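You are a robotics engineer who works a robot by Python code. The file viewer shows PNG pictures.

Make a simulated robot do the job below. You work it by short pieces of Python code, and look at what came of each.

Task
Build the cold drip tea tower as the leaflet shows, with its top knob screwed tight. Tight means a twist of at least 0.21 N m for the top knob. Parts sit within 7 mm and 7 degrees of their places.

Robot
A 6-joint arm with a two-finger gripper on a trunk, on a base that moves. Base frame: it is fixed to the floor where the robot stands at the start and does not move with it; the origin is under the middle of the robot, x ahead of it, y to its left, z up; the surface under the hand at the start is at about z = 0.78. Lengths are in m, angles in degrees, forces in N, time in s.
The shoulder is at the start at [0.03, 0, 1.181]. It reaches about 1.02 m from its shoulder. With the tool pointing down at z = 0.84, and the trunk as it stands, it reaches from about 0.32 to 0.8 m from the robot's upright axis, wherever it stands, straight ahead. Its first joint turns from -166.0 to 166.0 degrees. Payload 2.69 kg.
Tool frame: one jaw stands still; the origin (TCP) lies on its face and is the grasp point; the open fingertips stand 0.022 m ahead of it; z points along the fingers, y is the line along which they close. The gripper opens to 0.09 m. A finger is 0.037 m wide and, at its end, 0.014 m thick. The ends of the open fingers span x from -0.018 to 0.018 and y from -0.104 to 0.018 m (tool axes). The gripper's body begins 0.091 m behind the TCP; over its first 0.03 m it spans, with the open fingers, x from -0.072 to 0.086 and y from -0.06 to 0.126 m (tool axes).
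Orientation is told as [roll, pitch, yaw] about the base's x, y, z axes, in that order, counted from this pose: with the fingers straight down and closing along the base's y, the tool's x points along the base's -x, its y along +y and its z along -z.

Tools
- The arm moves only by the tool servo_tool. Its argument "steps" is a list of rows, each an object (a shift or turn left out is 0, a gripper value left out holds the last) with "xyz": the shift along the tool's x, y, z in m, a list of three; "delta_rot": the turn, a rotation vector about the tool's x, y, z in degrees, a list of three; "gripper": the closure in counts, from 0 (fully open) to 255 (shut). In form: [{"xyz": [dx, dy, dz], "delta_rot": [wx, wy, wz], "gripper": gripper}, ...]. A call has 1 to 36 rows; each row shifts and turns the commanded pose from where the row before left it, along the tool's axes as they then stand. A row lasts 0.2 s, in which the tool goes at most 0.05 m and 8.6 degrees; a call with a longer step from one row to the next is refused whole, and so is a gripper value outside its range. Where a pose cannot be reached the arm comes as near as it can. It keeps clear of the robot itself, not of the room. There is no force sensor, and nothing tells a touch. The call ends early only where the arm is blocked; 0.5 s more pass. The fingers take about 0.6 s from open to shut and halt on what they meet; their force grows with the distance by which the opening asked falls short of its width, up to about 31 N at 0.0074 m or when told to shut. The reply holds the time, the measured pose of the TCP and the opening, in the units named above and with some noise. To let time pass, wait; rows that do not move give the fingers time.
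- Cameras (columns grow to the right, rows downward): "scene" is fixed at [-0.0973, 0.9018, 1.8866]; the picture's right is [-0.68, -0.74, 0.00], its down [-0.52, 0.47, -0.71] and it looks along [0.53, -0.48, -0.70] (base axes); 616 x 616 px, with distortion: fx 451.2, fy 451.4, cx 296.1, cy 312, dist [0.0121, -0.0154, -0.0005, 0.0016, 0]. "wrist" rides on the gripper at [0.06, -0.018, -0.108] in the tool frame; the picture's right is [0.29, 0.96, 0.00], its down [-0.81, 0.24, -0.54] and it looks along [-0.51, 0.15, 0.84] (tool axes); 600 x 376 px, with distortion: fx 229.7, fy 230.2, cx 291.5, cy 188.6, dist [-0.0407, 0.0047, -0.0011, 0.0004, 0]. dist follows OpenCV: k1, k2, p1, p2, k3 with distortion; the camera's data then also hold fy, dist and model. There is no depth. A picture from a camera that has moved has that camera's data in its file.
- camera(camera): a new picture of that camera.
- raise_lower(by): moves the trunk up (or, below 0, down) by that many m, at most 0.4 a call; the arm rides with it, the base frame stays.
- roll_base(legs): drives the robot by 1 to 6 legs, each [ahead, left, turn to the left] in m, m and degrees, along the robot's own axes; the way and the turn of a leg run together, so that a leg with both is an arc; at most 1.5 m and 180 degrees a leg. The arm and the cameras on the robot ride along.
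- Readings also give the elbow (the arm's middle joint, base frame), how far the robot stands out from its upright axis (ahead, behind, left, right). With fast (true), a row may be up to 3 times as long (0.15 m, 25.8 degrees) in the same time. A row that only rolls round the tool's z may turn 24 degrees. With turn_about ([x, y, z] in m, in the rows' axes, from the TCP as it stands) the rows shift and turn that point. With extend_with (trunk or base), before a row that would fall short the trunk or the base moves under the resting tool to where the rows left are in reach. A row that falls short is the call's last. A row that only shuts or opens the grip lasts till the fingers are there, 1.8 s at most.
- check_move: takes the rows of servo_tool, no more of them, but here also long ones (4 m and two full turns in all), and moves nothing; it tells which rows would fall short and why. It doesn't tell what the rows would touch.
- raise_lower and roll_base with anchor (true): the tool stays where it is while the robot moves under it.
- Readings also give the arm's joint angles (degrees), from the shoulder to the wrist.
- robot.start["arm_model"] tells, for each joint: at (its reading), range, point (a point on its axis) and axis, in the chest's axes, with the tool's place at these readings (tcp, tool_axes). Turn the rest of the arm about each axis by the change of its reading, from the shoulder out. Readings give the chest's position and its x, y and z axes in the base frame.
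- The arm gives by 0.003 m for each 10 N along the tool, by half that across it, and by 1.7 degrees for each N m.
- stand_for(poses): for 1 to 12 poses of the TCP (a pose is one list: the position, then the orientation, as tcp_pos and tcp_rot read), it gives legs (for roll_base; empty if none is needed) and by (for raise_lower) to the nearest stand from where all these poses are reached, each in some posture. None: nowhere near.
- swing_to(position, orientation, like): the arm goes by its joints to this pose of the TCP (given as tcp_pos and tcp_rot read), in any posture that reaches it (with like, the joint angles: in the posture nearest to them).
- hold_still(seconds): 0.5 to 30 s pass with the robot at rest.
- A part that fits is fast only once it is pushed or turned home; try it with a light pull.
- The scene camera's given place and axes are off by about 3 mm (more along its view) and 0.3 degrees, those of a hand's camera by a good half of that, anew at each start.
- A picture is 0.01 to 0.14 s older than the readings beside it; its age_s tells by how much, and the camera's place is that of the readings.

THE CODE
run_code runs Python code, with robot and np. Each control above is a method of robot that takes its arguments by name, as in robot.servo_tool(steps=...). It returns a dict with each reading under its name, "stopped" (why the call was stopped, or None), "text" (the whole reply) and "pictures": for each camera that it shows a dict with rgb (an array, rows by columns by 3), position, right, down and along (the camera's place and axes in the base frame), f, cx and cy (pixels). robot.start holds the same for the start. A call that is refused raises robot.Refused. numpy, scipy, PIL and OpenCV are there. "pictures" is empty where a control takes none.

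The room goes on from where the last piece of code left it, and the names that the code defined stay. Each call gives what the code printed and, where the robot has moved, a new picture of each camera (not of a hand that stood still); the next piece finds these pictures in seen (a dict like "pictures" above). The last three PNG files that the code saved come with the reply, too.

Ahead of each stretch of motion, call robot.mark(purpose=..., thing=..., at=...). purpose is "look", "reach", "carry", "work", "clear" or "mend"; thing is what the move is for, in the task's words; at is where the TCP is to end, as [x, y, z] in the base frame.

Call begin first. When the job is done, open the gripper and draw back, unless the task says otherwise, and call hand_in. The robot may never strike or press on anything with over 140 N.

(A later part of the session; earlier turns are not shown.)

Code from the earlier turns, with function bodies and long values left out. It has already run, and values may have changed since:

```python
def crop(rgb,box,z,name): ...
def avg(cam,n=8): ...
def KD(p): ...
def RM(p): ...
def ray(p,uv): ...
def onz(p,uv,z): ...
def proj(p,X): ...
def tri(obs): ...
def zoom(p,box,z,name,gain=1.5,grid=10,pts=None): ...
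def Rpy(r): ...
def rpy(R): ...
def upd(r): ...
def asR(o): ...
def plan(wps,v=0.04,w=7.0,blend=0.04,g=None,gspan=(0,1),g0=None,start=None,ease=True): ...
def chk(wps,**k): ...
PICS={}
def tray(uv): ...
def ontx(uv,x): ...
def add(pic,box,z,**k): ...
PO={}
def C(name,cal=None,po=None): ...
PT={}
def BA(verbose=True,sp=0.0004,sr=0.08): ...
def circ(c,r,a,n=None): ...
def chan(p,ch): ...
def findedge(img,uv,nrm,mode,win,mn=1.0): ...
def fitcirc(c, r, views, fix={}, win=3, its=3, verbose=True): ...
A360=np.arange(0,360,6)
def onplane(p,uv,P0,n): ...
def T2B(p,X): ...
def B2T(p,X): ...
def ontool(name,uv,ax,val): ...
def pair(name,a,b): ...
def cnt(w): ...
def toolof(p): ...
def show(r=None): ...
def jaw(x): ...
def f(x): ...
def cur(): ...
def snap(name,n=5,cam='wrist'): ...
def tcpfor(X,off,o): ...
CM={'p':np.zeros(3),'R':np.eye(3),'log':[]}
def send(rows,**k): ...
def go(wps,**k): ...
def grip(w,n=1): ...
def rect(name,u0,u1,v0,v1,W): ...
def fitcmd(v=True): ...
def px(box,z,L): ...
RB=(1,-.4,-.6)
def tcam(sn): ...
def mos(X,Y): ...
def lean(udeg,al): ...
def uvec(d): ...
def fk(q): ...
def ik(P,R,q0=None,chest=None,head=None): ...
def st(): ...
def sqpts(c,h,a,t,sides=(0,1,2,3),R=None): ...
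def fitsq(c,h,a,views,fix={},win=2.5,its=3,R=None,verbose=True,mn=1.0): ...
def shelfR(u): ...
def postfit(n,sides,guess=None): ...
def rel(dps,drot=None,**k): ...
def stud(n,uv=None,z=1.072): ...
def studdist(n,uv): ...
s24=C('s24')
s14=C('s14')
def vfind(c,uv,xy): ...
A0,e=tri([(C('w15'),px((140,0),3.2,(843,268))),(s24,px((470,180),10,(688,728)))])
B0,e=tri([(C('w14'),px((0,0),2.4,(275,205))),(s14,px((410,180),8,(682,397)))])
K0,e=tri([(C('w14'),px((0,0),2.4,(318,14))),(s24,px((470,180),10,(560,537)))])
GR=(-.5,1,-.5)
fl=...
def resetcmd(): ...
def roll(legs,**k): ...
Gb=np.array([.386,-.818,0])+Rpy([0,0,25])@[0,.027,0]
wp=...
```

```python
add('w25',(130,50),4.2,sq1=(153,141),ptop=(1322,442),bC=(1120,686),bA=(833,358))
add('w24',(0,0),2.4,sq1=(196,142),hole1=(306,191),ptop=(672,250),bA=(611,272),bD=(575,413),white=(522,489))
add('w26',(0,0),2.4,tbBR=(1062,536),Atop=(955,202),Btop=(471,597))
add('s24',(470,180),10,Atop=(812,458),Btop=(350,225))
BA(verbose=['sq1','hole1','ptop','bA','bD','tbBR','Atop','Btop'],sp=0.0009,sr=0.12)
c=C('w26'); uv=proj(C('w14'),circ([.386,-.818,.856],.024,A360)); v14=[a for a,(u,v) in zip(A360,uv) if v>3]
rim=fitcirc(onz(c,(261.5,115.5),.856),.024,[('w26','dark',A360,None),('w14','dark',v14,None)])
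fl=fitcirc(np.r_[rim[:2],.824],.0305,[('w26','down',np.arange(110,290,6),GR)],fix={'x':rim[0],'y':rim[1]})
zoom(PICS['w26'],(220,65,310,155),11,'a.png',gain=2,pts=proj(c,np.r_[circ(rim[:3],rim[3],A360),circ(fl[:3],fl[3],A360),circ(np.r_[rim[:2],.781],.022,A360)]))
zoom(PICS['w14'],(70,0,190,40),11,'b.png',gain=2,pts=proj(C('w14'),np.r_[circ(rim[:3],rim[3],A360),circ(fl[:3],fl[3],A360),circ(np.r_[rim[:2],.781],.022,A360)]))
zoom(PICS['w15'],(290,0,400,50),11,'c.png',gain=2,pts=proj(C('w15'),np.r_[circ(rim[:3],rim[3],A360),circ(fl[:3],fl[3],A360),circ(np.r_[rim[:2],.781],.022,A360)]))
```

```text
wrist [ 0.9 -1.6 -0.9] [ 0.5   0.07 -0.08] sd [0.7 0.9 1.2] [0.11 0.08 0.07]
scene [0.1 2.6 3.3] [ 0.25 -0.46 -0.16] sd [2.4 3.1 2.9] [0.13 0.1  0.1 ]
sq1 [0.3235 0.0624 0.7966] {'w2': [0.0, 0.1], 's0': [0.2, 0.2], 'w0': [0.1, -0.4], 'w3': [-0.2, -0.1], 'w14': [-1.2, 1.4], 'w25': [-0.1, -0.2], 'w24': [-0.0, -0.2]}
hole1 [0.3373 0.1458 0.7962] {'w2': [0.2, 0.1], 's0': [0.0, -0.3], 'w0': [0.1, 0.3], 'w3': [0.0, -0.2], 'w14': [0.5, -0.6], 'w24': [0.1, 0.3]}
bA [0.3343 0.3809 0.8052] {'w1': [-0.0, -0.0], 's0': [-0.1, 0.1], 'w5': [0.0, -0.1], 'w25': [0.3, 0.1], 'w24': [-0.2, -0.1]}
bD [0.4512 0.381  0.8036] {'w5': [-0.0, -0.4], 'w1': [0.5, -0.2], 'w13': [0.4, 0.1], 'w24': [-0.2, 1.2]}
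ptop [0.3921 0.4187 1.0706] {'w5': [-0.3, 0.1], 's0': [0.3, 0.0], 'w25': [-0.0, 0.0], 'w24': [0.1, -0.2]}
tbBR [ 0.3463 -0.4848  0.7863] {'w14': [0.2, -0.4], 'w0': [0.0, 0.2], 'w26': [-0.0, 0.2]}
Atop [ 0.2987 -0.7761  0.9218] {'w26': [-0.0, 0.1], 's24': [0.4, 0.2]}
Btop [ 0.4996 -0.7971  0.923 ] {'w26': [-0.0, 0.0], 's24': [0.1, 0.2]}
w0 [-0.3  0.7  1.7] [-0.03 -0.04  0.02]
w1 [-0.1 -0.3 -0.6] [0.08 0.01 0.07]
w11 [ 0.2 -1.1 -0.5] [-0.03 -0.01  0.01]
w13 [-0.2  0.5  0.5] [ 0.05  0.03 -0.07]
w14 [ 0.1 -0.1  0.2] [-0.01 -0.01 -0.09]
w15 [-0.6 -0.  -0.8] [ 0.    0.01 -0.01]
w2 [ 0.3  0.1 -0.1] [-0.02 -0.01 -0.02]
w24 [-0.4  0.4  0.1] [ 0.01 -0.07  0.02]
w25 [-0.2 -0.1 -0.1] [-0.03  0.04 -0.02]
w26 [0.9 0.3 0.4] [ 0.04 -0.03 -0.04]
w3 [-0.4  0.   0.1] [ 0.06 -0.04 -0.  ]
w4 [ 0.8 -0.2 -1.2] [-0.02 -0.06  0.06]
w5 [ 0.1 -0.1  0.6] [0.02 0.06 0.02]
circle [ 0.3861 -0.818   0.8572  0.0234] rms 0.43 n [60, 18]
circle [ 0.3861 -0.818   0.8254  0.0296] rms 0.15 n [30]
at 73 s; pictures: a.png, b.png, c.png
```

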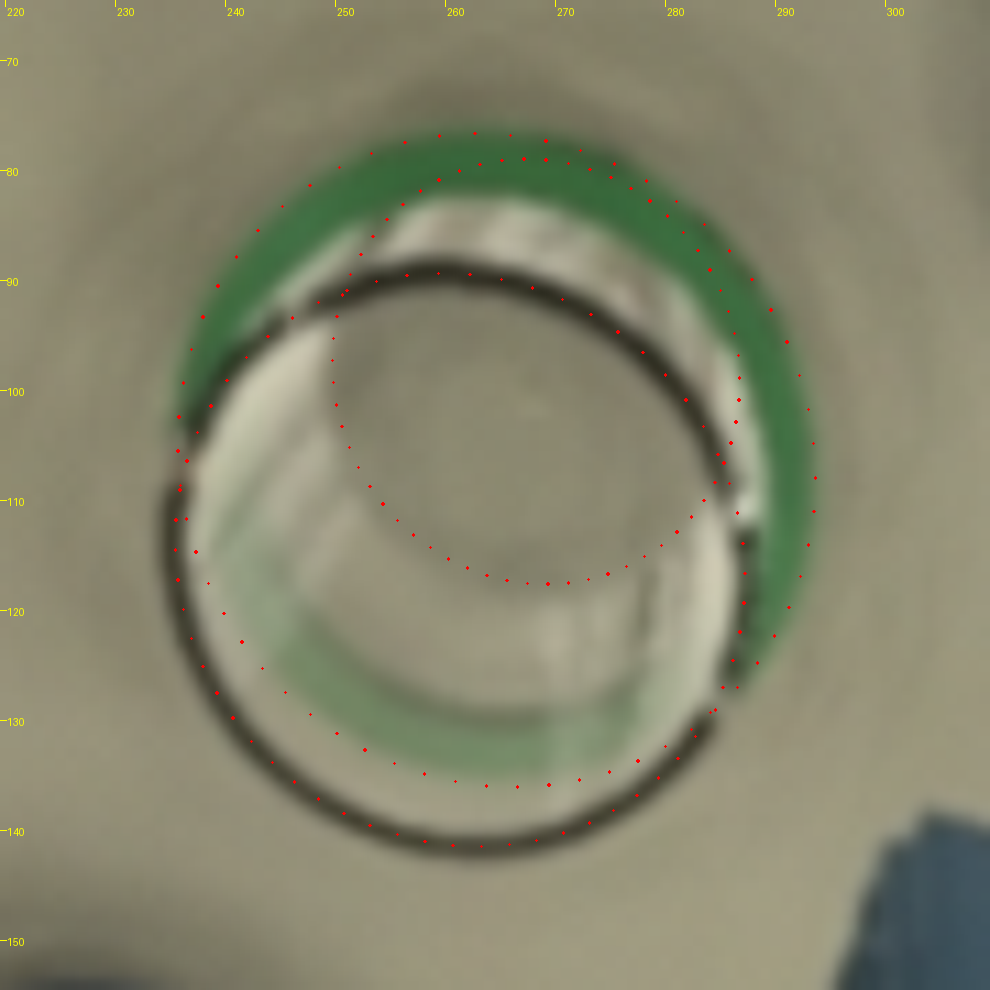

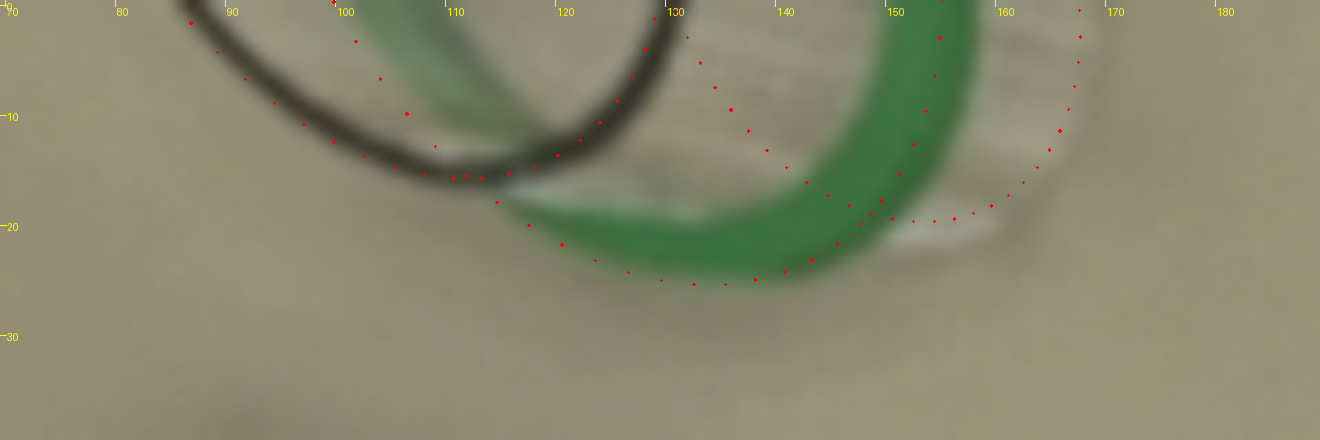

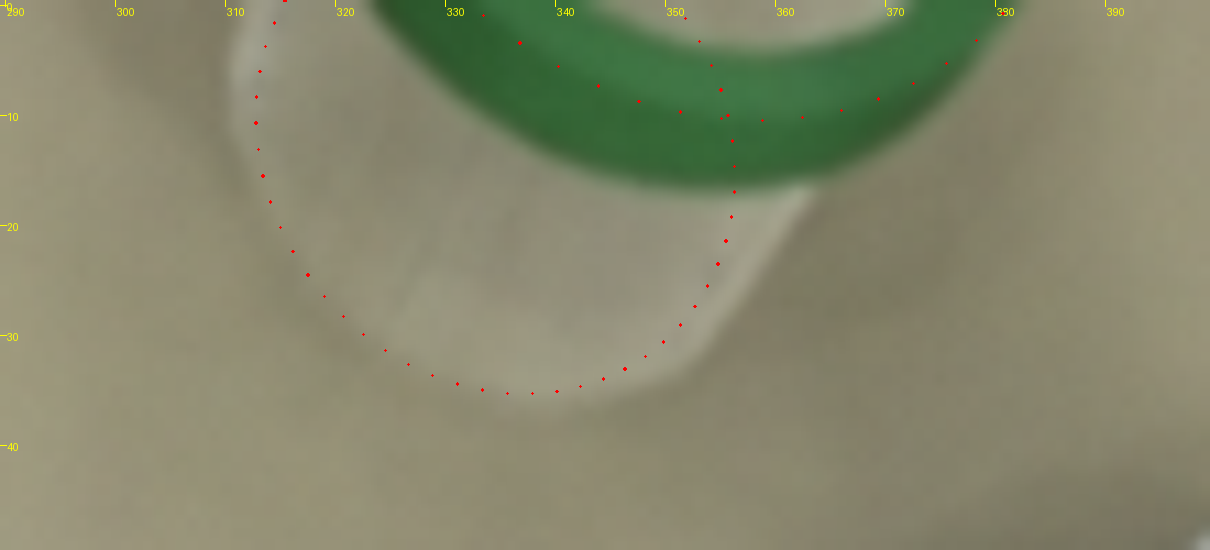

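```python
def true(n): return PICS[n]['tp']+(PO[n][:3] if n in PO else 0)
Gb=np.array([.3861,-.818,.8500])+Rpy([0,0,25])@[0,.025,0]
d=Gb-true('w26'); print(d)
p,R=cur(); go([(p+d*[1,1,.5],[0,0,25]),(p+d,[0,0,25])],v=.028,blend=.02)
snap('w27',3); c=C('w27')
x=fitcirc(rim[:3],.0234,[('w27','dark',A360,None)],fix={'r':.0232},win=5); print(B2T(c,x[:3]))
zoom(PICS['w27'],(160,90,340,240),6,'a.png',gain=2.2)
```

```text
[ 0.002  -0.0011 -0.109 ]
t 74.1 pos [ 0.3748 -0.7937  0.851 ] rot [-0.02 -0.07 24.95] | read [0.3745, -0.7941, 0.8495] [0.0, -0.1, 24.9] w 0.0636 q [61.8, 71.2, 0.0, 53.7, 0.0, 54.8, -86.8] stop None
circle [ 0.3849 -0.818   0.8585  0.0232] rms 0.59 n [60]
[ 0.0016 -0.0266 -0.0059]
at 74 s; pictures: scene, wrist, a.png
```

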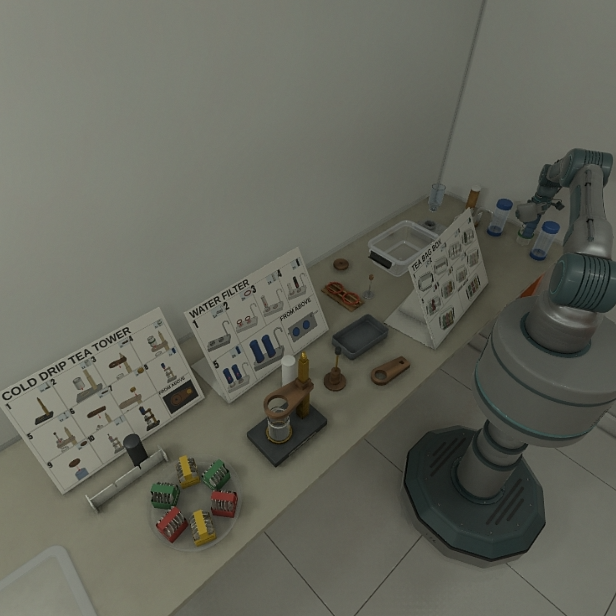

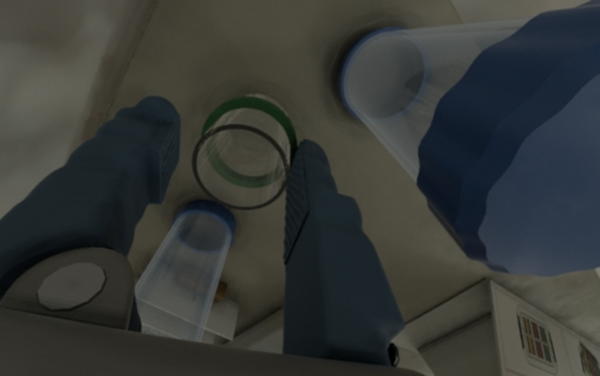

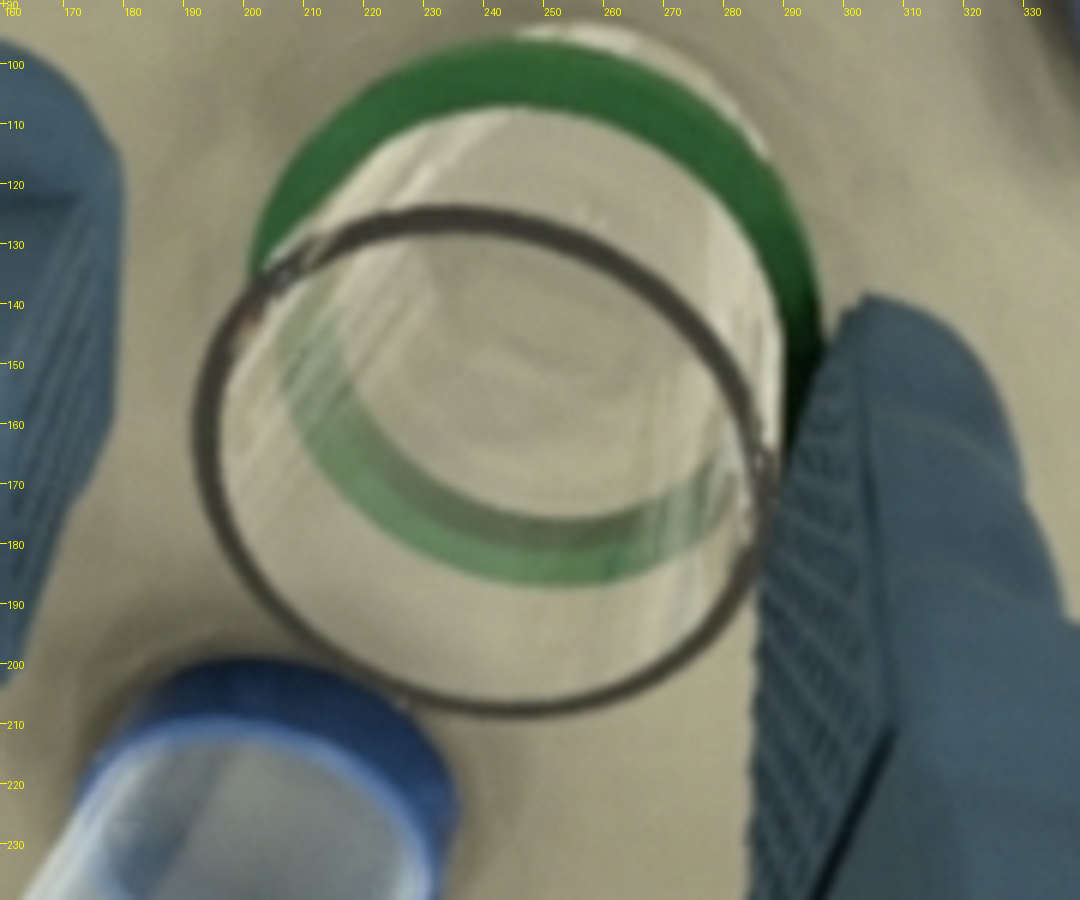

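```python
send([{'xyz':[.001,-.003,.001]}])
grip(0)
snap('w28',3)
robot.mark(purpose='carry',thing='tea basket',at=[0.376,0.52,0.98])
p,R=cur(); go([(p+[0,0,.06],R)],v=.02)
snap('w29',5)
for n in('w28','w29'):
    c=C(n); x=fitcirc(T2B(c,[0,-.023,-.007]),.0232,[(n,'dark',A360,None)],fix={'r':.0232},win=5); print(B2T(c,x[:3]))
    f=fitcirc(T2B(c,[0,-.023,.025]),.0298,[(n,'down',np.arange(150,300,6),GR)],fix={'z':x[2]-.032},win=4); print(B2T(c,f[:3]))
zoom(PICS['w29'],(160,80,340,240),6,'a.png',gain=2.2,pts=proj(c,circ(T2B(c,[0,-.023,.069]),.024,A360)))
```

```text
t 75.7 pos [ 0.3749 -0.7975  0.8499] rot [-0.   -0.07 24.94] | read [0.3748, -0.7971, 0.8497] [0.0, -0.1, 24.9] w 0.0492 q [61.9, 72.0, 0.0, 52.1, 0.0, 55.6, -86.9] stop None
t 77.1 pos [ 0.3775 -0.7965  0.9103] rot [ 0.03 -0.14 24.9 ] | read [0.379, -0.7968, 0.91] [0.0, -0.1, 24.9] w 0.0492 q [61.8, 66.5, 0.0, 54.0, 0.0, 59.3, -86.8] stop None
circle [ 0.384  -0.82    0.8577  0.0232] rms 0.62 n [60]
[ 0.0011 -0.0239 -0.0076]
circle [ 0.383  -0.8203  0.8257  0.0285] rms 0.30 n [24]
[ 0.0022 -0.0237  0.0244]
circle [ 0.3856 -0.8181  0.9179  0.0232] rms 0.57 n [60]
[ 0.0006 -0.0239 -0.0072]
circle [ 0.3842 -0.8185  0.8859  0.0284] rms 0.25 n [25]
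[ 0.0021 -0.0237  0.0248]
at 77 s; pictures: scene, wrist, a.png
```

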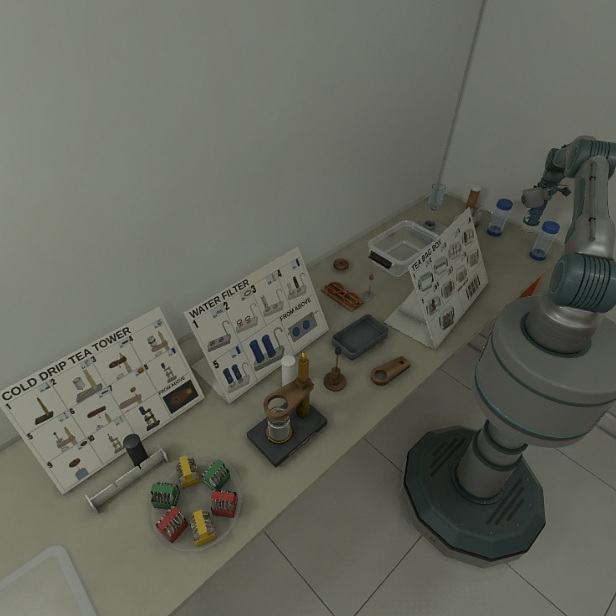

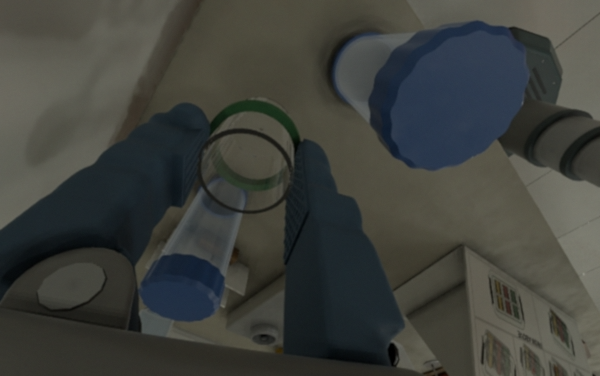

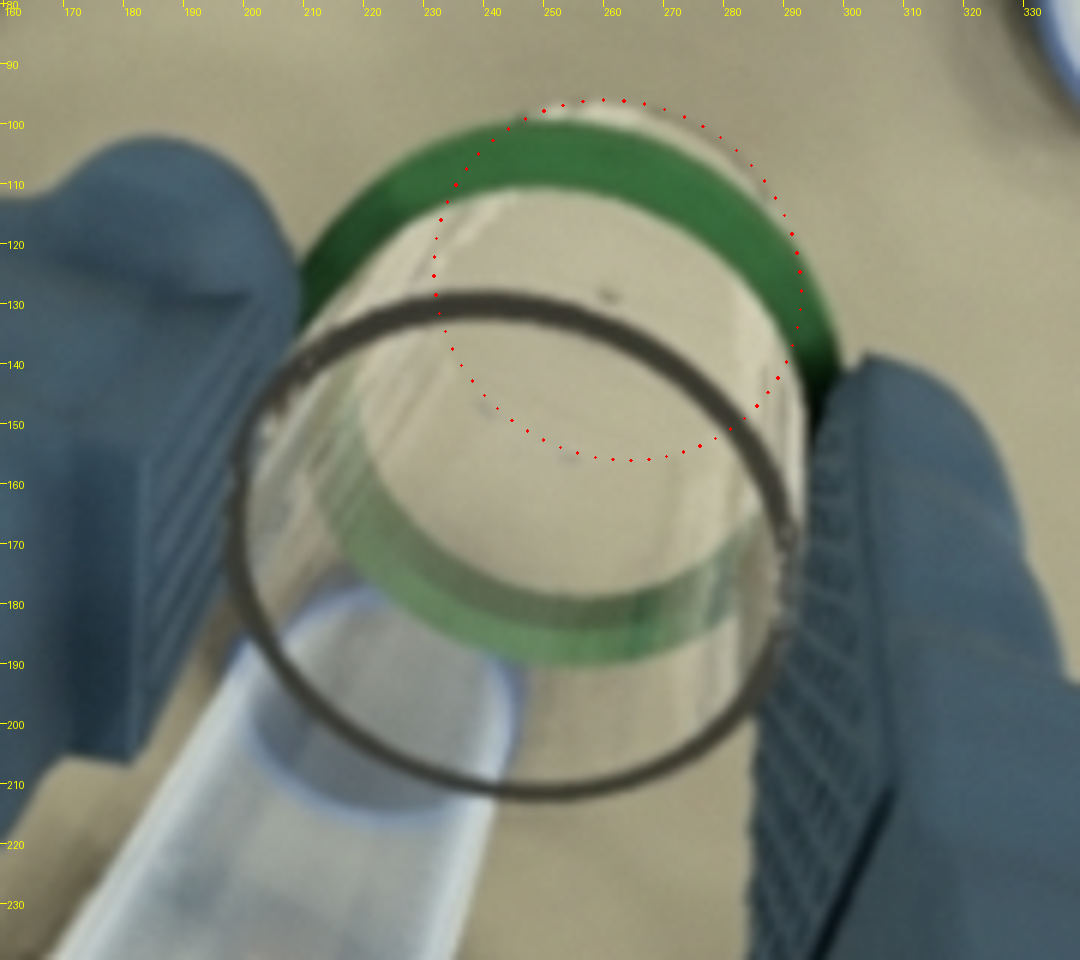

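```python
offb=np.array([.0005,-.0239,.069]); HOLE=np.array([.392,.5038])
hov=tcpfor(np.r_[HOLE,.968],offb,[0,0,45]); print(hov)
wp=[([0.378,-0.785,1.04],[0,0,25]),([0.37,-0.60,1.15],[0,0,27]),([0.44,-0.10,1.17],[0,0,35]),([0.375,0.40,1.17],[0,0,45]),([hov[0],hov[1],1.15],[0,0,45]),(hov,[0,0,45])]
rows,poses=plan(wp,v=.047,blend=.04); print(len(rows)); q=None
for P,R in poses[-9:]:
    q,ok,pts=ik(P,R,q); print(P,q,ok)
chk(wp,v=.047,blend=.04)
```

```text
[0.3755 0.5211 1.037 ]
36
[0.3877 0.3022 1.17  ] [-51.8  27.2   0.   86.9  -0.1  65.9   8.8] True
[0.3818 0.348  1.17  ] [-54.9  32.    0.   79.1  -0.1  69.   10.9] True
[0.3769 0.3936 1.1687] [-57.6  37.4   0.   70.   -0.1  72.7  12.9] True
[0.3752 0.4392 1.1635] [-59.8  44.2   0.   58.6  -0.1  77.3  14.7] True
[0.3753 0.4844 1.1557] [-61.6  53.1   0.   43.2  -0.1  83.9  16.5] True
[0.3754 0.5142 1.1349] [-62.6  61.6   0.   29.6  -0.1  88.9  17.6] True
[0.3755 0.5211 1.0946] [-62.9  63.4   0.   32.1  -0.1  84.6  17.8] True
[0.3755 0.5211 1.0577] [-62.9  63.9   0.   36.8  -0.1  79.4  17.8] True
[0.3755 0.5211 1.037 ] [-62.9  64.5   0.   38.6  -0.1  76.9  17.8] True
36 every row is in reach
at 77 s; pictures: scene, wrist
```

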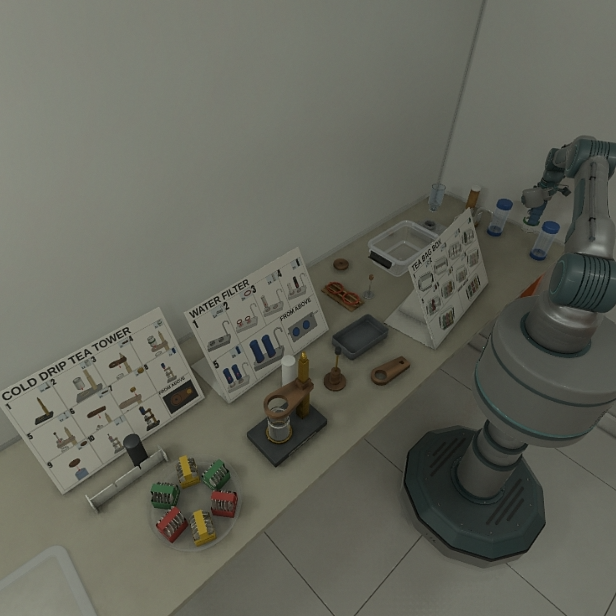

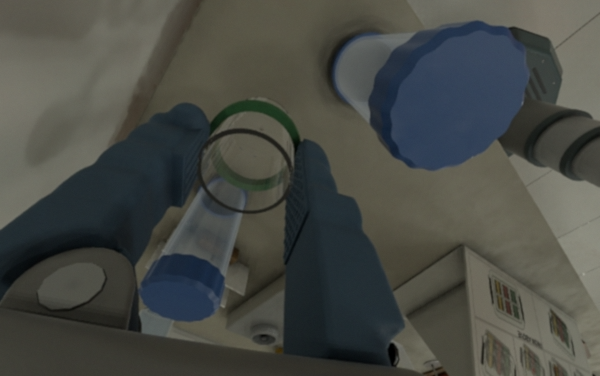

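```python
go(wp,v=.047,blend=.04,start=st())
snap('w30',6); snap('s30',6,'scene'); c=C('w30')
x=fitcirc(T2B(c,[0,-.023,-.007]),.0232,[('w30','dark',A360,None)],fix={'r':.0232},win=5); print(B2T(c,x[:3]))
pts=np.r_[circ(np.r_[HOLE,.9485],.0254,A360),circ(np.r_[HOLE,.9485],.036,A360),[[.3921,.4187,1.071]]]
zoom(PICS['w30'],(130,0,340,220),5.5,'a.png',gain=1.9,pts=proj(c,pts))
zoom(PICS['s30'],(240,330,340,450),8,'b.png',gain=1.8,pts=proj(C('s30'),pts))
```

```text
t 85.5 pos [0.3746 0.5183 1.0339] rot [ 0.04 -0.03 45.23] | read [0.3755, 0.5183, 1.0336] [0.0, 0.0, 45.2] w 0.0492 q [-62.8, 61.3, 0.0, 44.9, 0.0, 73.5, 17.5] stop None
circle [0.3902 0.5012 1.0415 0.0232] rms 0.73 n [59]
[ 0.0005 -0.0239 -0.0073]
at 86 s; pictures: scene, wrist, a.png, b.png
```

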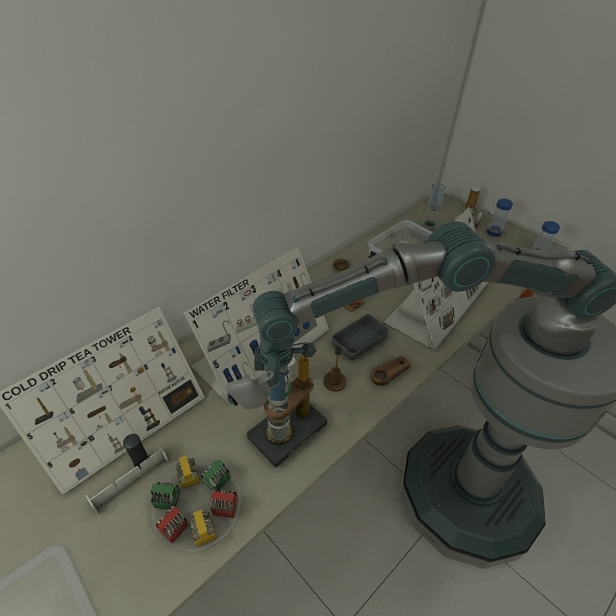

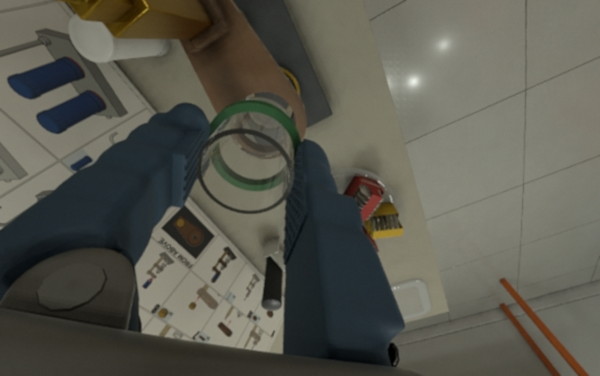

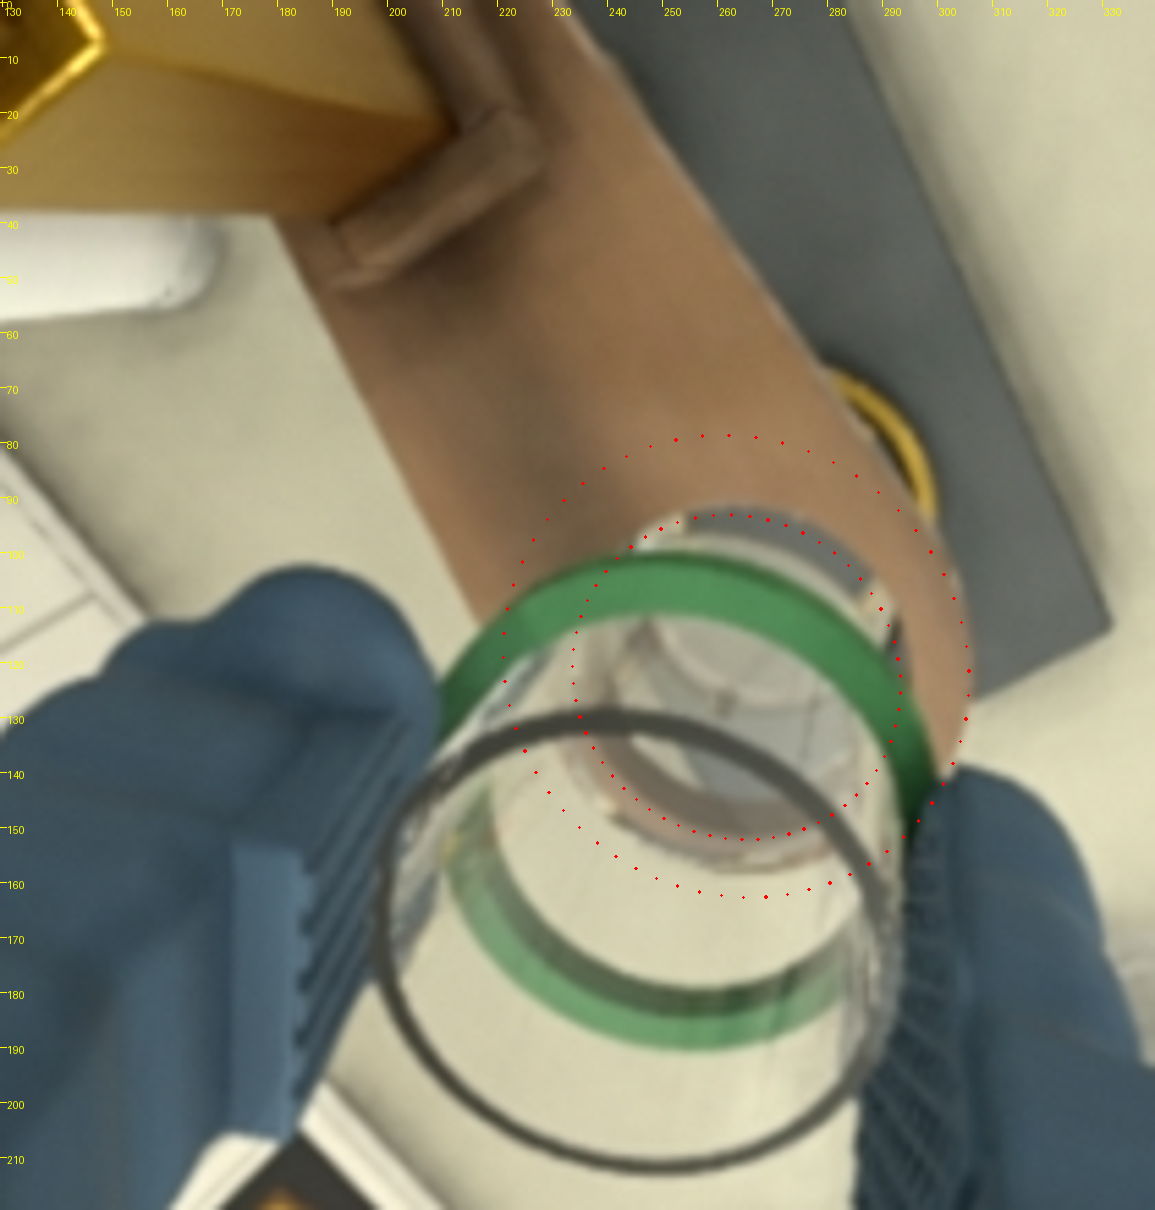

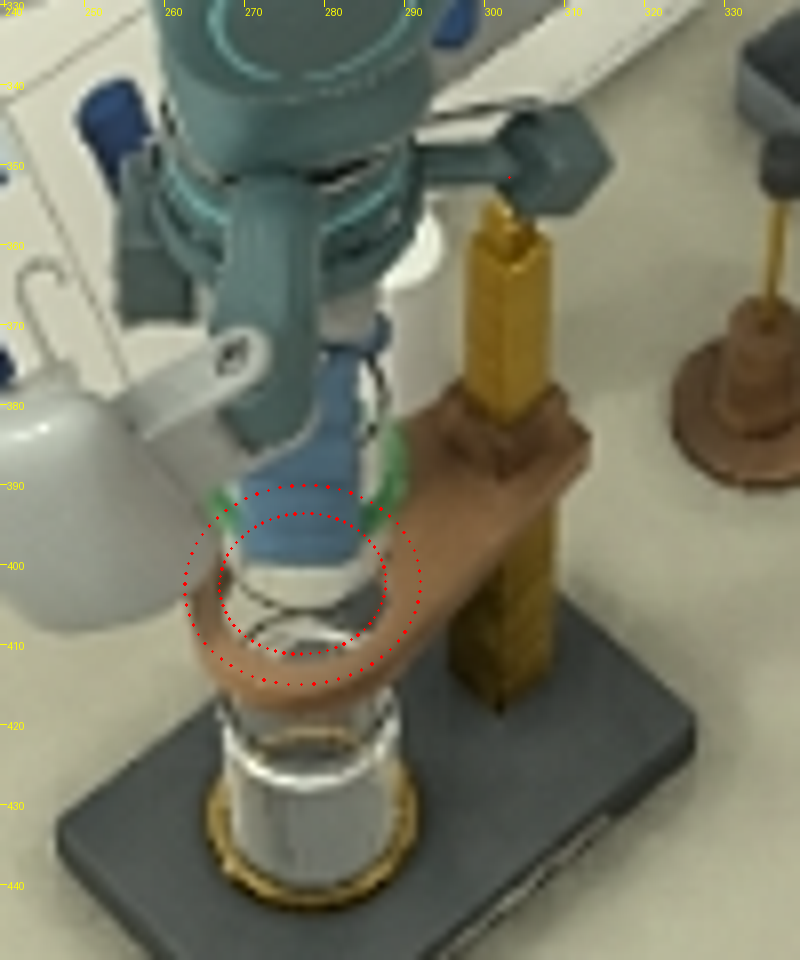

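```python
def angs(n,c0,r,cond):
    uv=proj(C(n),circ(c0,r,np.arange(0,360,3))); return [a for a,(u,v) in zip(np.arange(0,360,3),uv) if cond(u,v)]
H0=np.r_[HOLE,.9475]
a1=angs('w30',H0,.0254,lambda u,v: v<112 and u>247); a2=angs('w30',H0,.036,lambda u,v: 104<v<136 and u>290)
h1=fitcirc(H0,.0254,[('w30','up',a1,RB)],fix={'z':.9475,'r':.0255})
h2=fitcirc(H0,.036,[('w30','down',a2,RB)],fix={'z':.9475,'r':.0358})
h3=fitcirc(H0,.0254,[('w30','up',a1,RB)],fix={'z':.9475})
foot=T2B(c,offb); print('foot',foot,(h1[:2]-foot[:2])*1e3,(h2[:2]-foot[:2])*1e3)
zoom(PICS['w30'],(220,80,315,170),12,'a.png',gain=1.9,pts=proj(c,np.r_[circ(h1[:3],.0255,A360),circ(h1[:3],.0358,A360)]))
zoom(PICS['w30'],(220,80,315,170),12,'b.png',gain=1.9,pts=proj(c,circ(foot,.024,A360)))
```

```text
circle [0.3904 0.5036 0.9475 0.0255] rms 0.20 n [32]
circle [0.3905 0.5026 0.9475 0.0358] rms 0.16 n [15]
circle [0.3912 0.5043 0.9475 0.0265] rms 0.15 n [32]
foot [0.3902 0.5013 0.9652] [0.1565 2.2745] [0.2858 1.3287]
at 86 s; pictures: a.png, b.png
```

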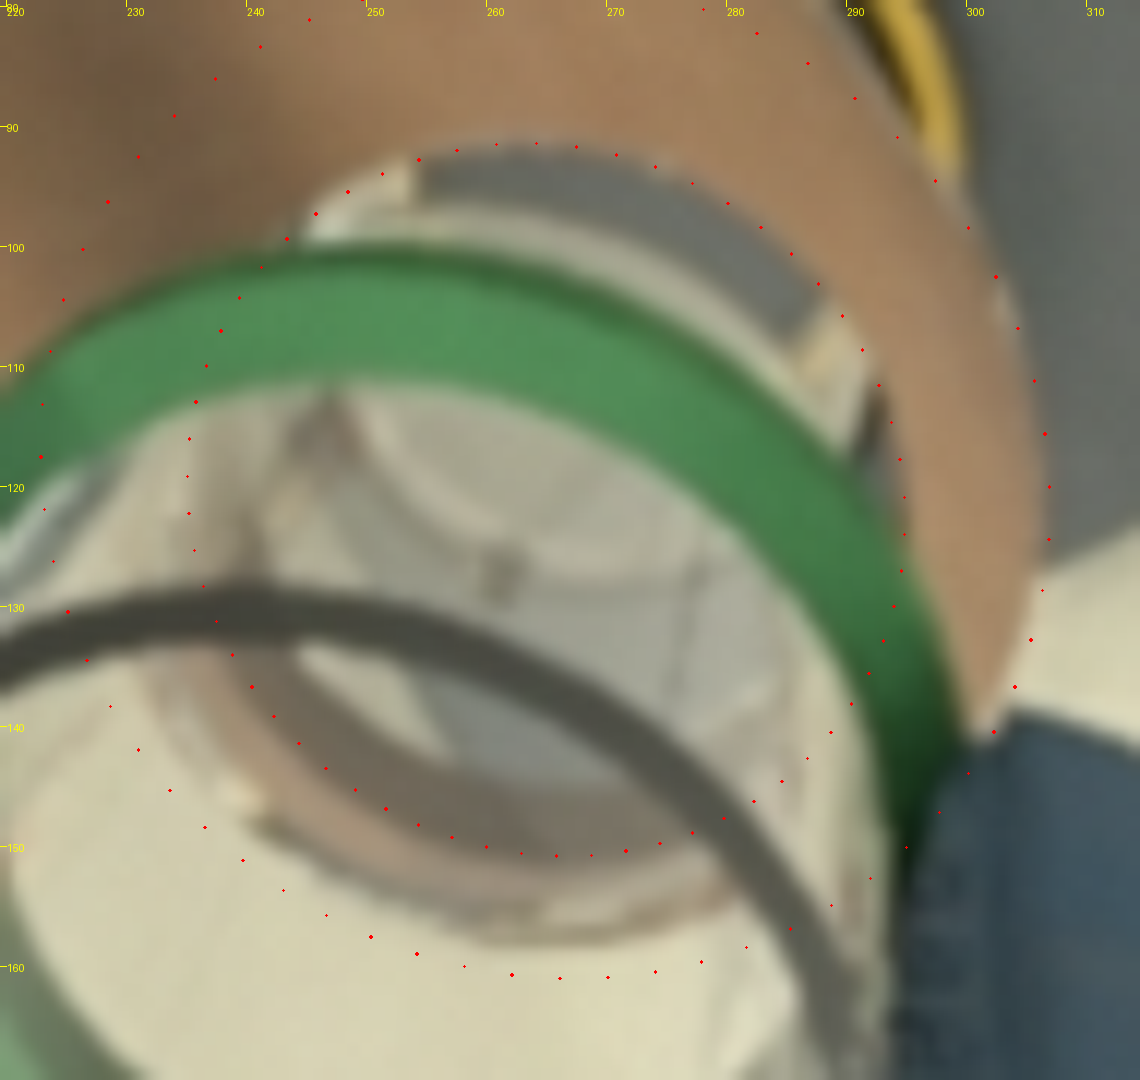

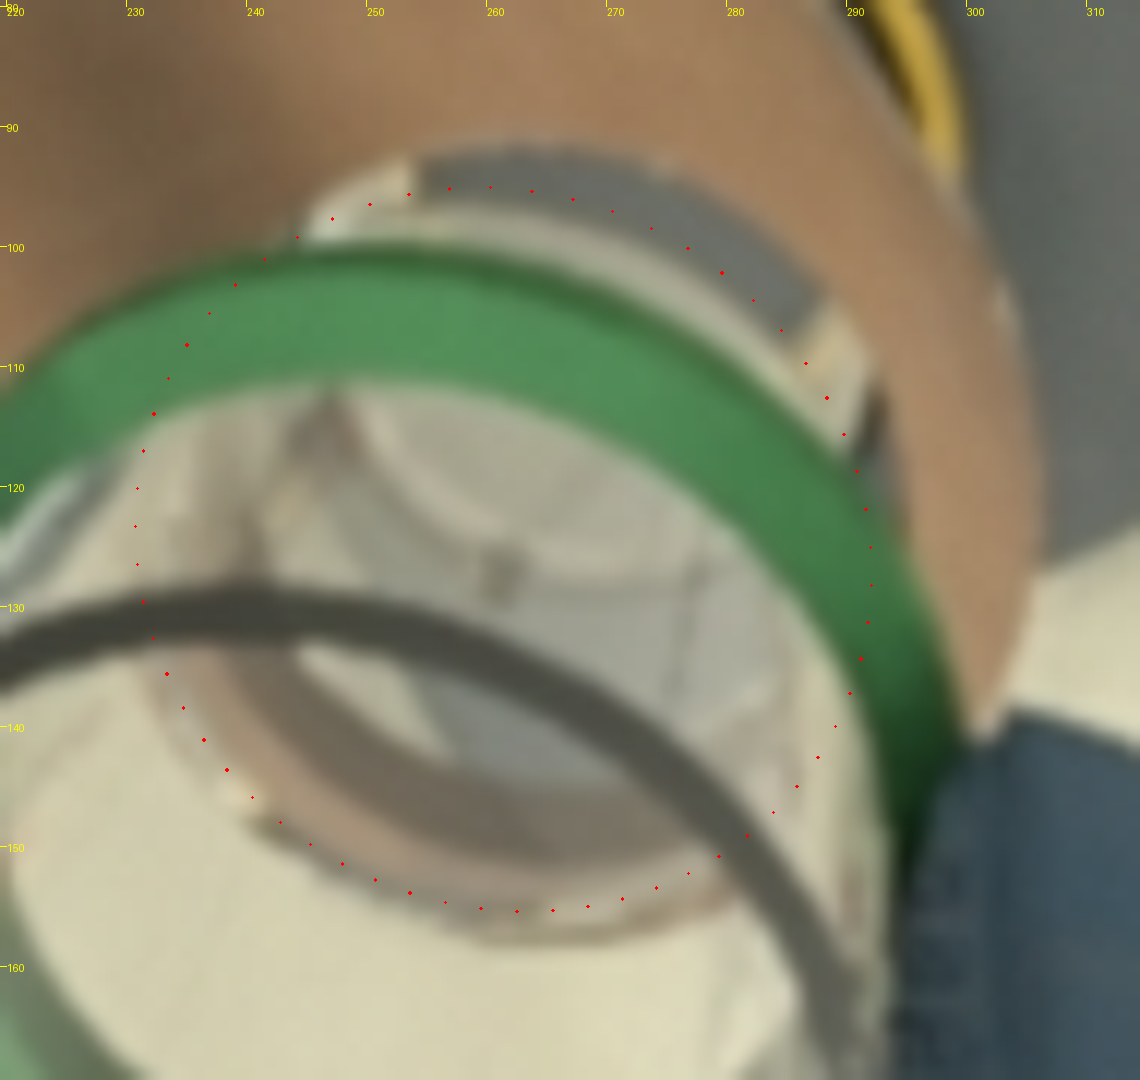

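```python
rel([[-.0006,.0014,-.014]],v=.007)
snap('w31',5); c=C('w31'); offb=np.array([-.0013,-.0242,.069]); foot=T2B(c,offb)
H0=np.r_[foot[:2],.9475]
a2=angs('w31',H0,.036,lambda u,v: 104<v<136 and u>290)
h2=fitcirc(H0,.036,[('w31','down',a2,RB)],fix={'z':.9475,'r':.0358}); print(foot,(h2[:2]-foot[:2])*1e3)
zoom(PICS['w31'],(215,80,315,170),12,'a.png',gain=1.9,pts=proj(c,np.r_[circ(H0,.0255,A360),circ(H0,.0358,A360)]))
```

```text
t 87.1 pos [0.3727 0.5206 1.0215] rot [ 0.03  0.01 45.24] | read [0.3728, 0.52, 1.0217] [0.0, 0.0, 45.2] w 0.0492 q [-63.0, 62.4, 0.0, 44.6, 0.0, 72.8, 17.8] stop None
circle [0.3911 0.5014 0.9475 0.0358] rms 0.14 n [14]
[0.3906 0.5051 0.9524] [ 0.5439 -3.702 ]
at 87 s; pictures: scene, wrist, a.png
```

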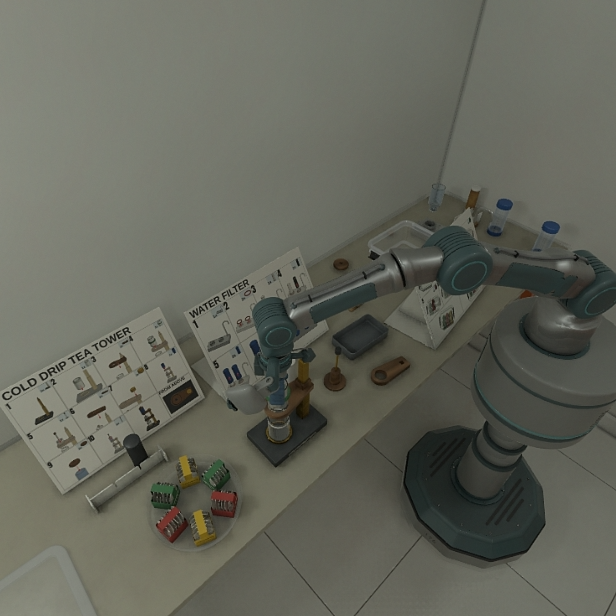

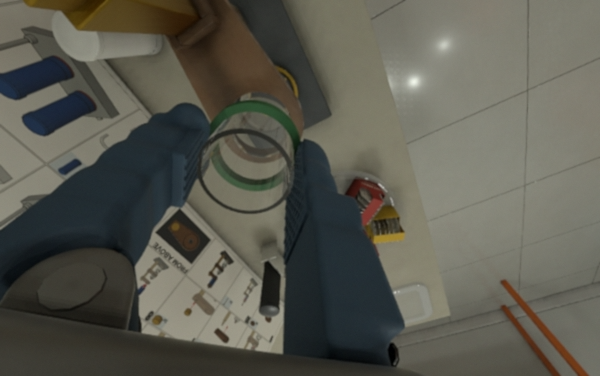

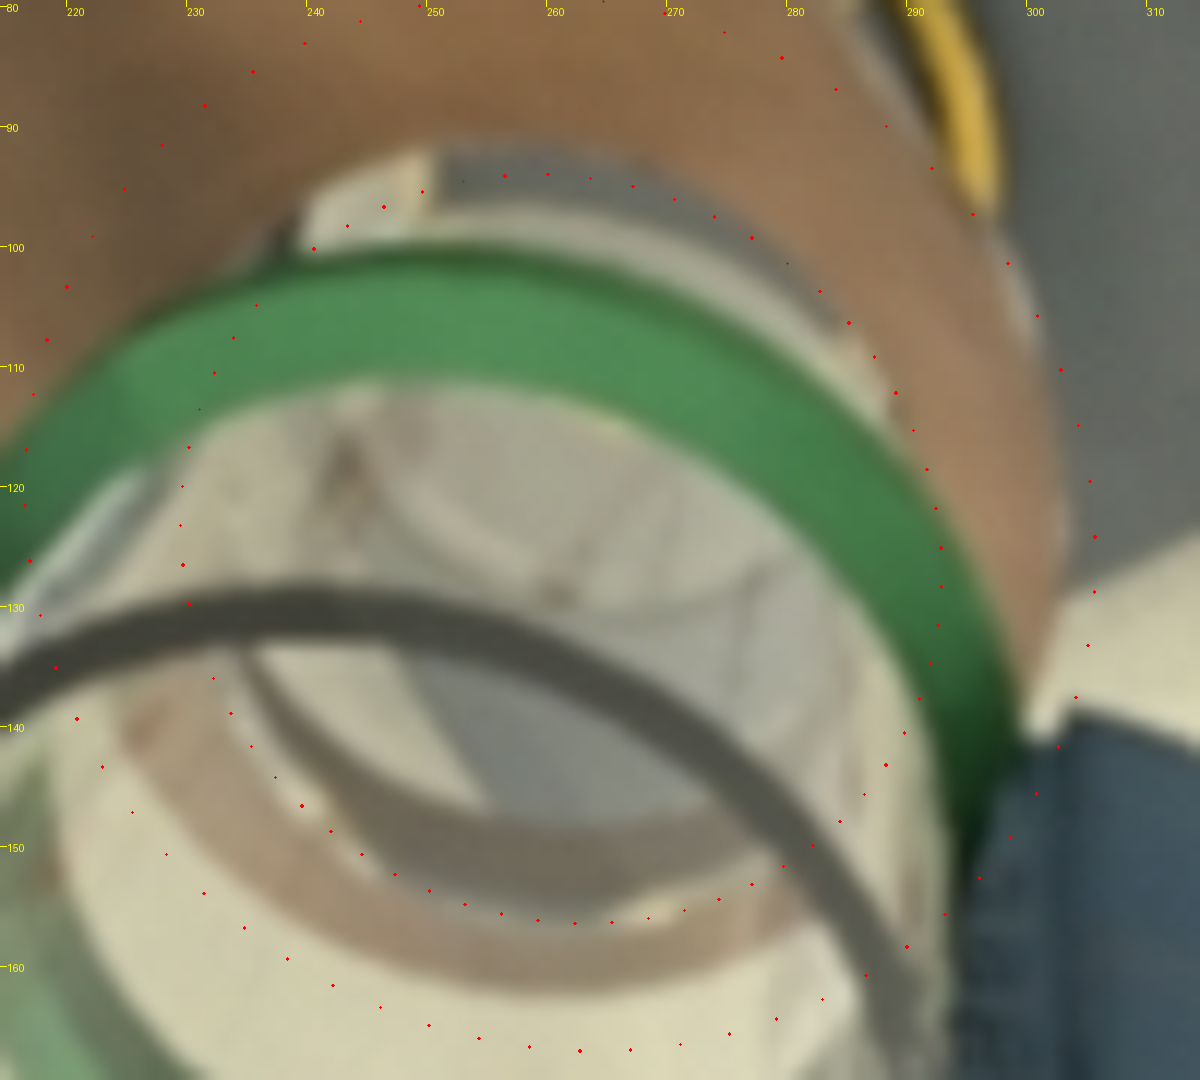

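```python
a1=angs('w31',H0,.0254,lambda u,v: v<112 and u>241)
h1=fitcirc(H0,.0254,[('w31','up',a1,RB)],fix={'z':.9475,'r':.0257},win=4); d=h1[:2]-foot[:2]; print(d*1e3)
print(fitcmd(4)[0])
d=(d+ (h2[:2]-foot[:2]))/2*0.85; print(d)
rel([[*d,-.001],[*d,-.016]],v=.005,blend=.001)
snap('w32',5); c=C('w32'); foot=T2B(c,offb); H0=np.r_[foot[:2],.9475]; print(foot)
x=fitcirc(T2B(c,[0,-.023,-.007]),.0232,[('w32','dark',A360,None)],fix={'r':.0232},win=5); print(B2T(c,x[:3]))
zoom(PICS['w32'],(200,80,320,180),10,'a.png',gain=1.9,pts=proj(c,np.r_[circ(H0,.0255,A360),circ(H0,.0358,A360)]))
```

```text
circle [0.3913 0.5028 0.9475 0.0257] rms 0.12 n [31]
[ 0.7391 -2.311 ]
[-0.6  0.2  0.3] [ 0.12  0.   -0.02]
[2.1 1.1 0.8] [ 0.18 -0.04 -0.06]
[ 1.1 -1.7 -1.6] [0.08 0.   0.24]
[-0.2 -0.8  0. ] [0.04 0.02 0.24]
[0.3729 0.5214 1.0215]
[ 0.0005 -0.0026]
t 88.6 pos [0.3734 0.5177 1.0056] rot [ 0.04 -0.08 45.25] | read [0.3743, 0.5167, 1.0057] [0.0, 0.0, 45.2] w 0.0492 q [-62.8, 62.7, 0.0, 46.4, 0.0, 70.6, 17.5] stop None
[0.3906 0.5027 0.9366]
circle [0.3888 0.5013 1.0131 0.0232] rms 0.80 n [59]
[ 0.0008 -0.0238 -0.0075]
at 89 s; pictures: scene, wrist, a.png
```

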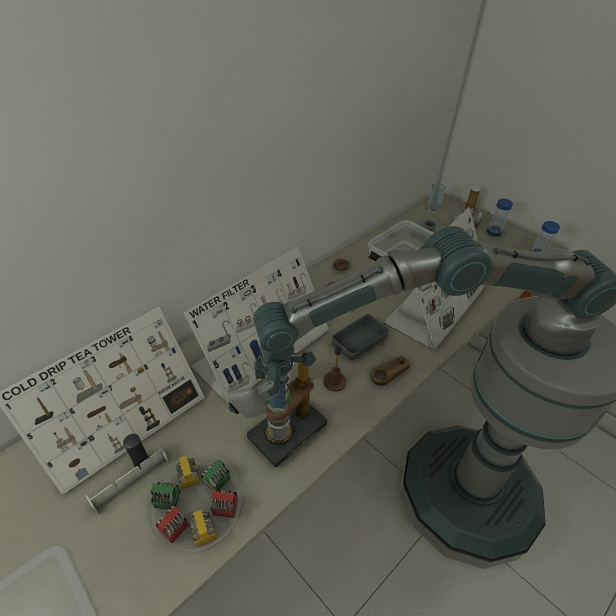

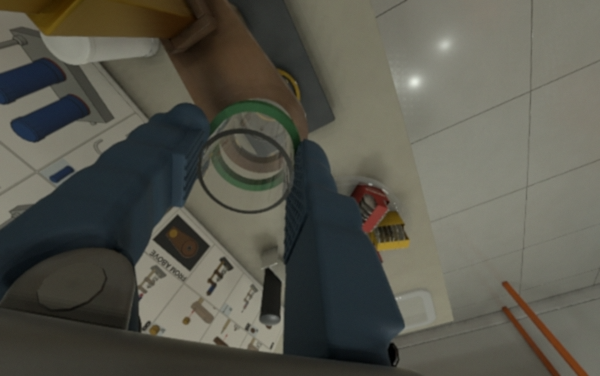

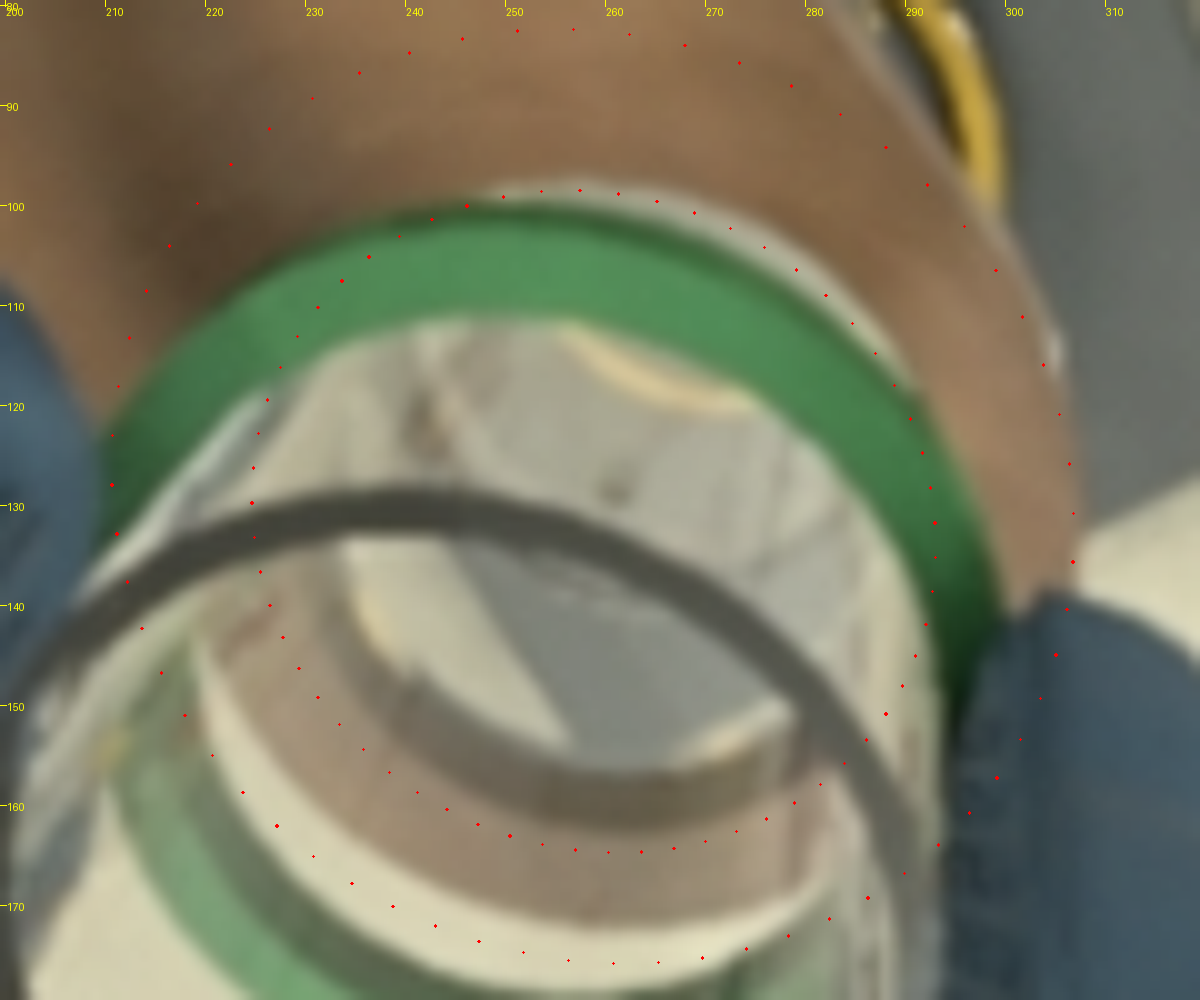

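```python
rel([[-.0004,0,-.027]],v=.009)
snap('w33',4); snap('s33',4,'scene'); c=C('w33'); print(fitcmd(3)[0])
x=fitcirc(T2B(c,[0,-.023,-.007]),.0232,[('w33','dark',A360,None)],fix={'r':.0232},win=5); print(B2T(c,x[:3]))
H0=np.r_[T2B(c,offb)[:2],.9475]
zoom(PICS['w33'],(180,70,330,220),7,'a.png',gain=1.9,pts=proj(c,circ(H0,.0358,A360)))
```

```text
t 89.9 pos [0.3728 0.5189 0.9771] rot [-0.04  0.03 45.2 ] | read [0.3728, 0.5194, 0.9763] [-0.1, 0.1, 45.2] w 0.0492 q [-62.9, 64.7, 0.0, 46.7, -0.1, 68.4, 17.7] stop None
[-0.1 -0.7  0.2] [0.05 0.02 0.23]
[ 0.1 -1.1  0.3] [ 0.13 -0.03  0.24]
[-0.1  0.2 -1.2] [-0.01 -0.01  0.2 ]
[0.3729 0.5187 0.9783]
circle [0.3895 0.5014 0.9849 0.0232] rms 0.74 n [59]
[ 0.0003 -0.0238 -0.007 ]
at 90 s; pictures: scene, wrist, a.png
```

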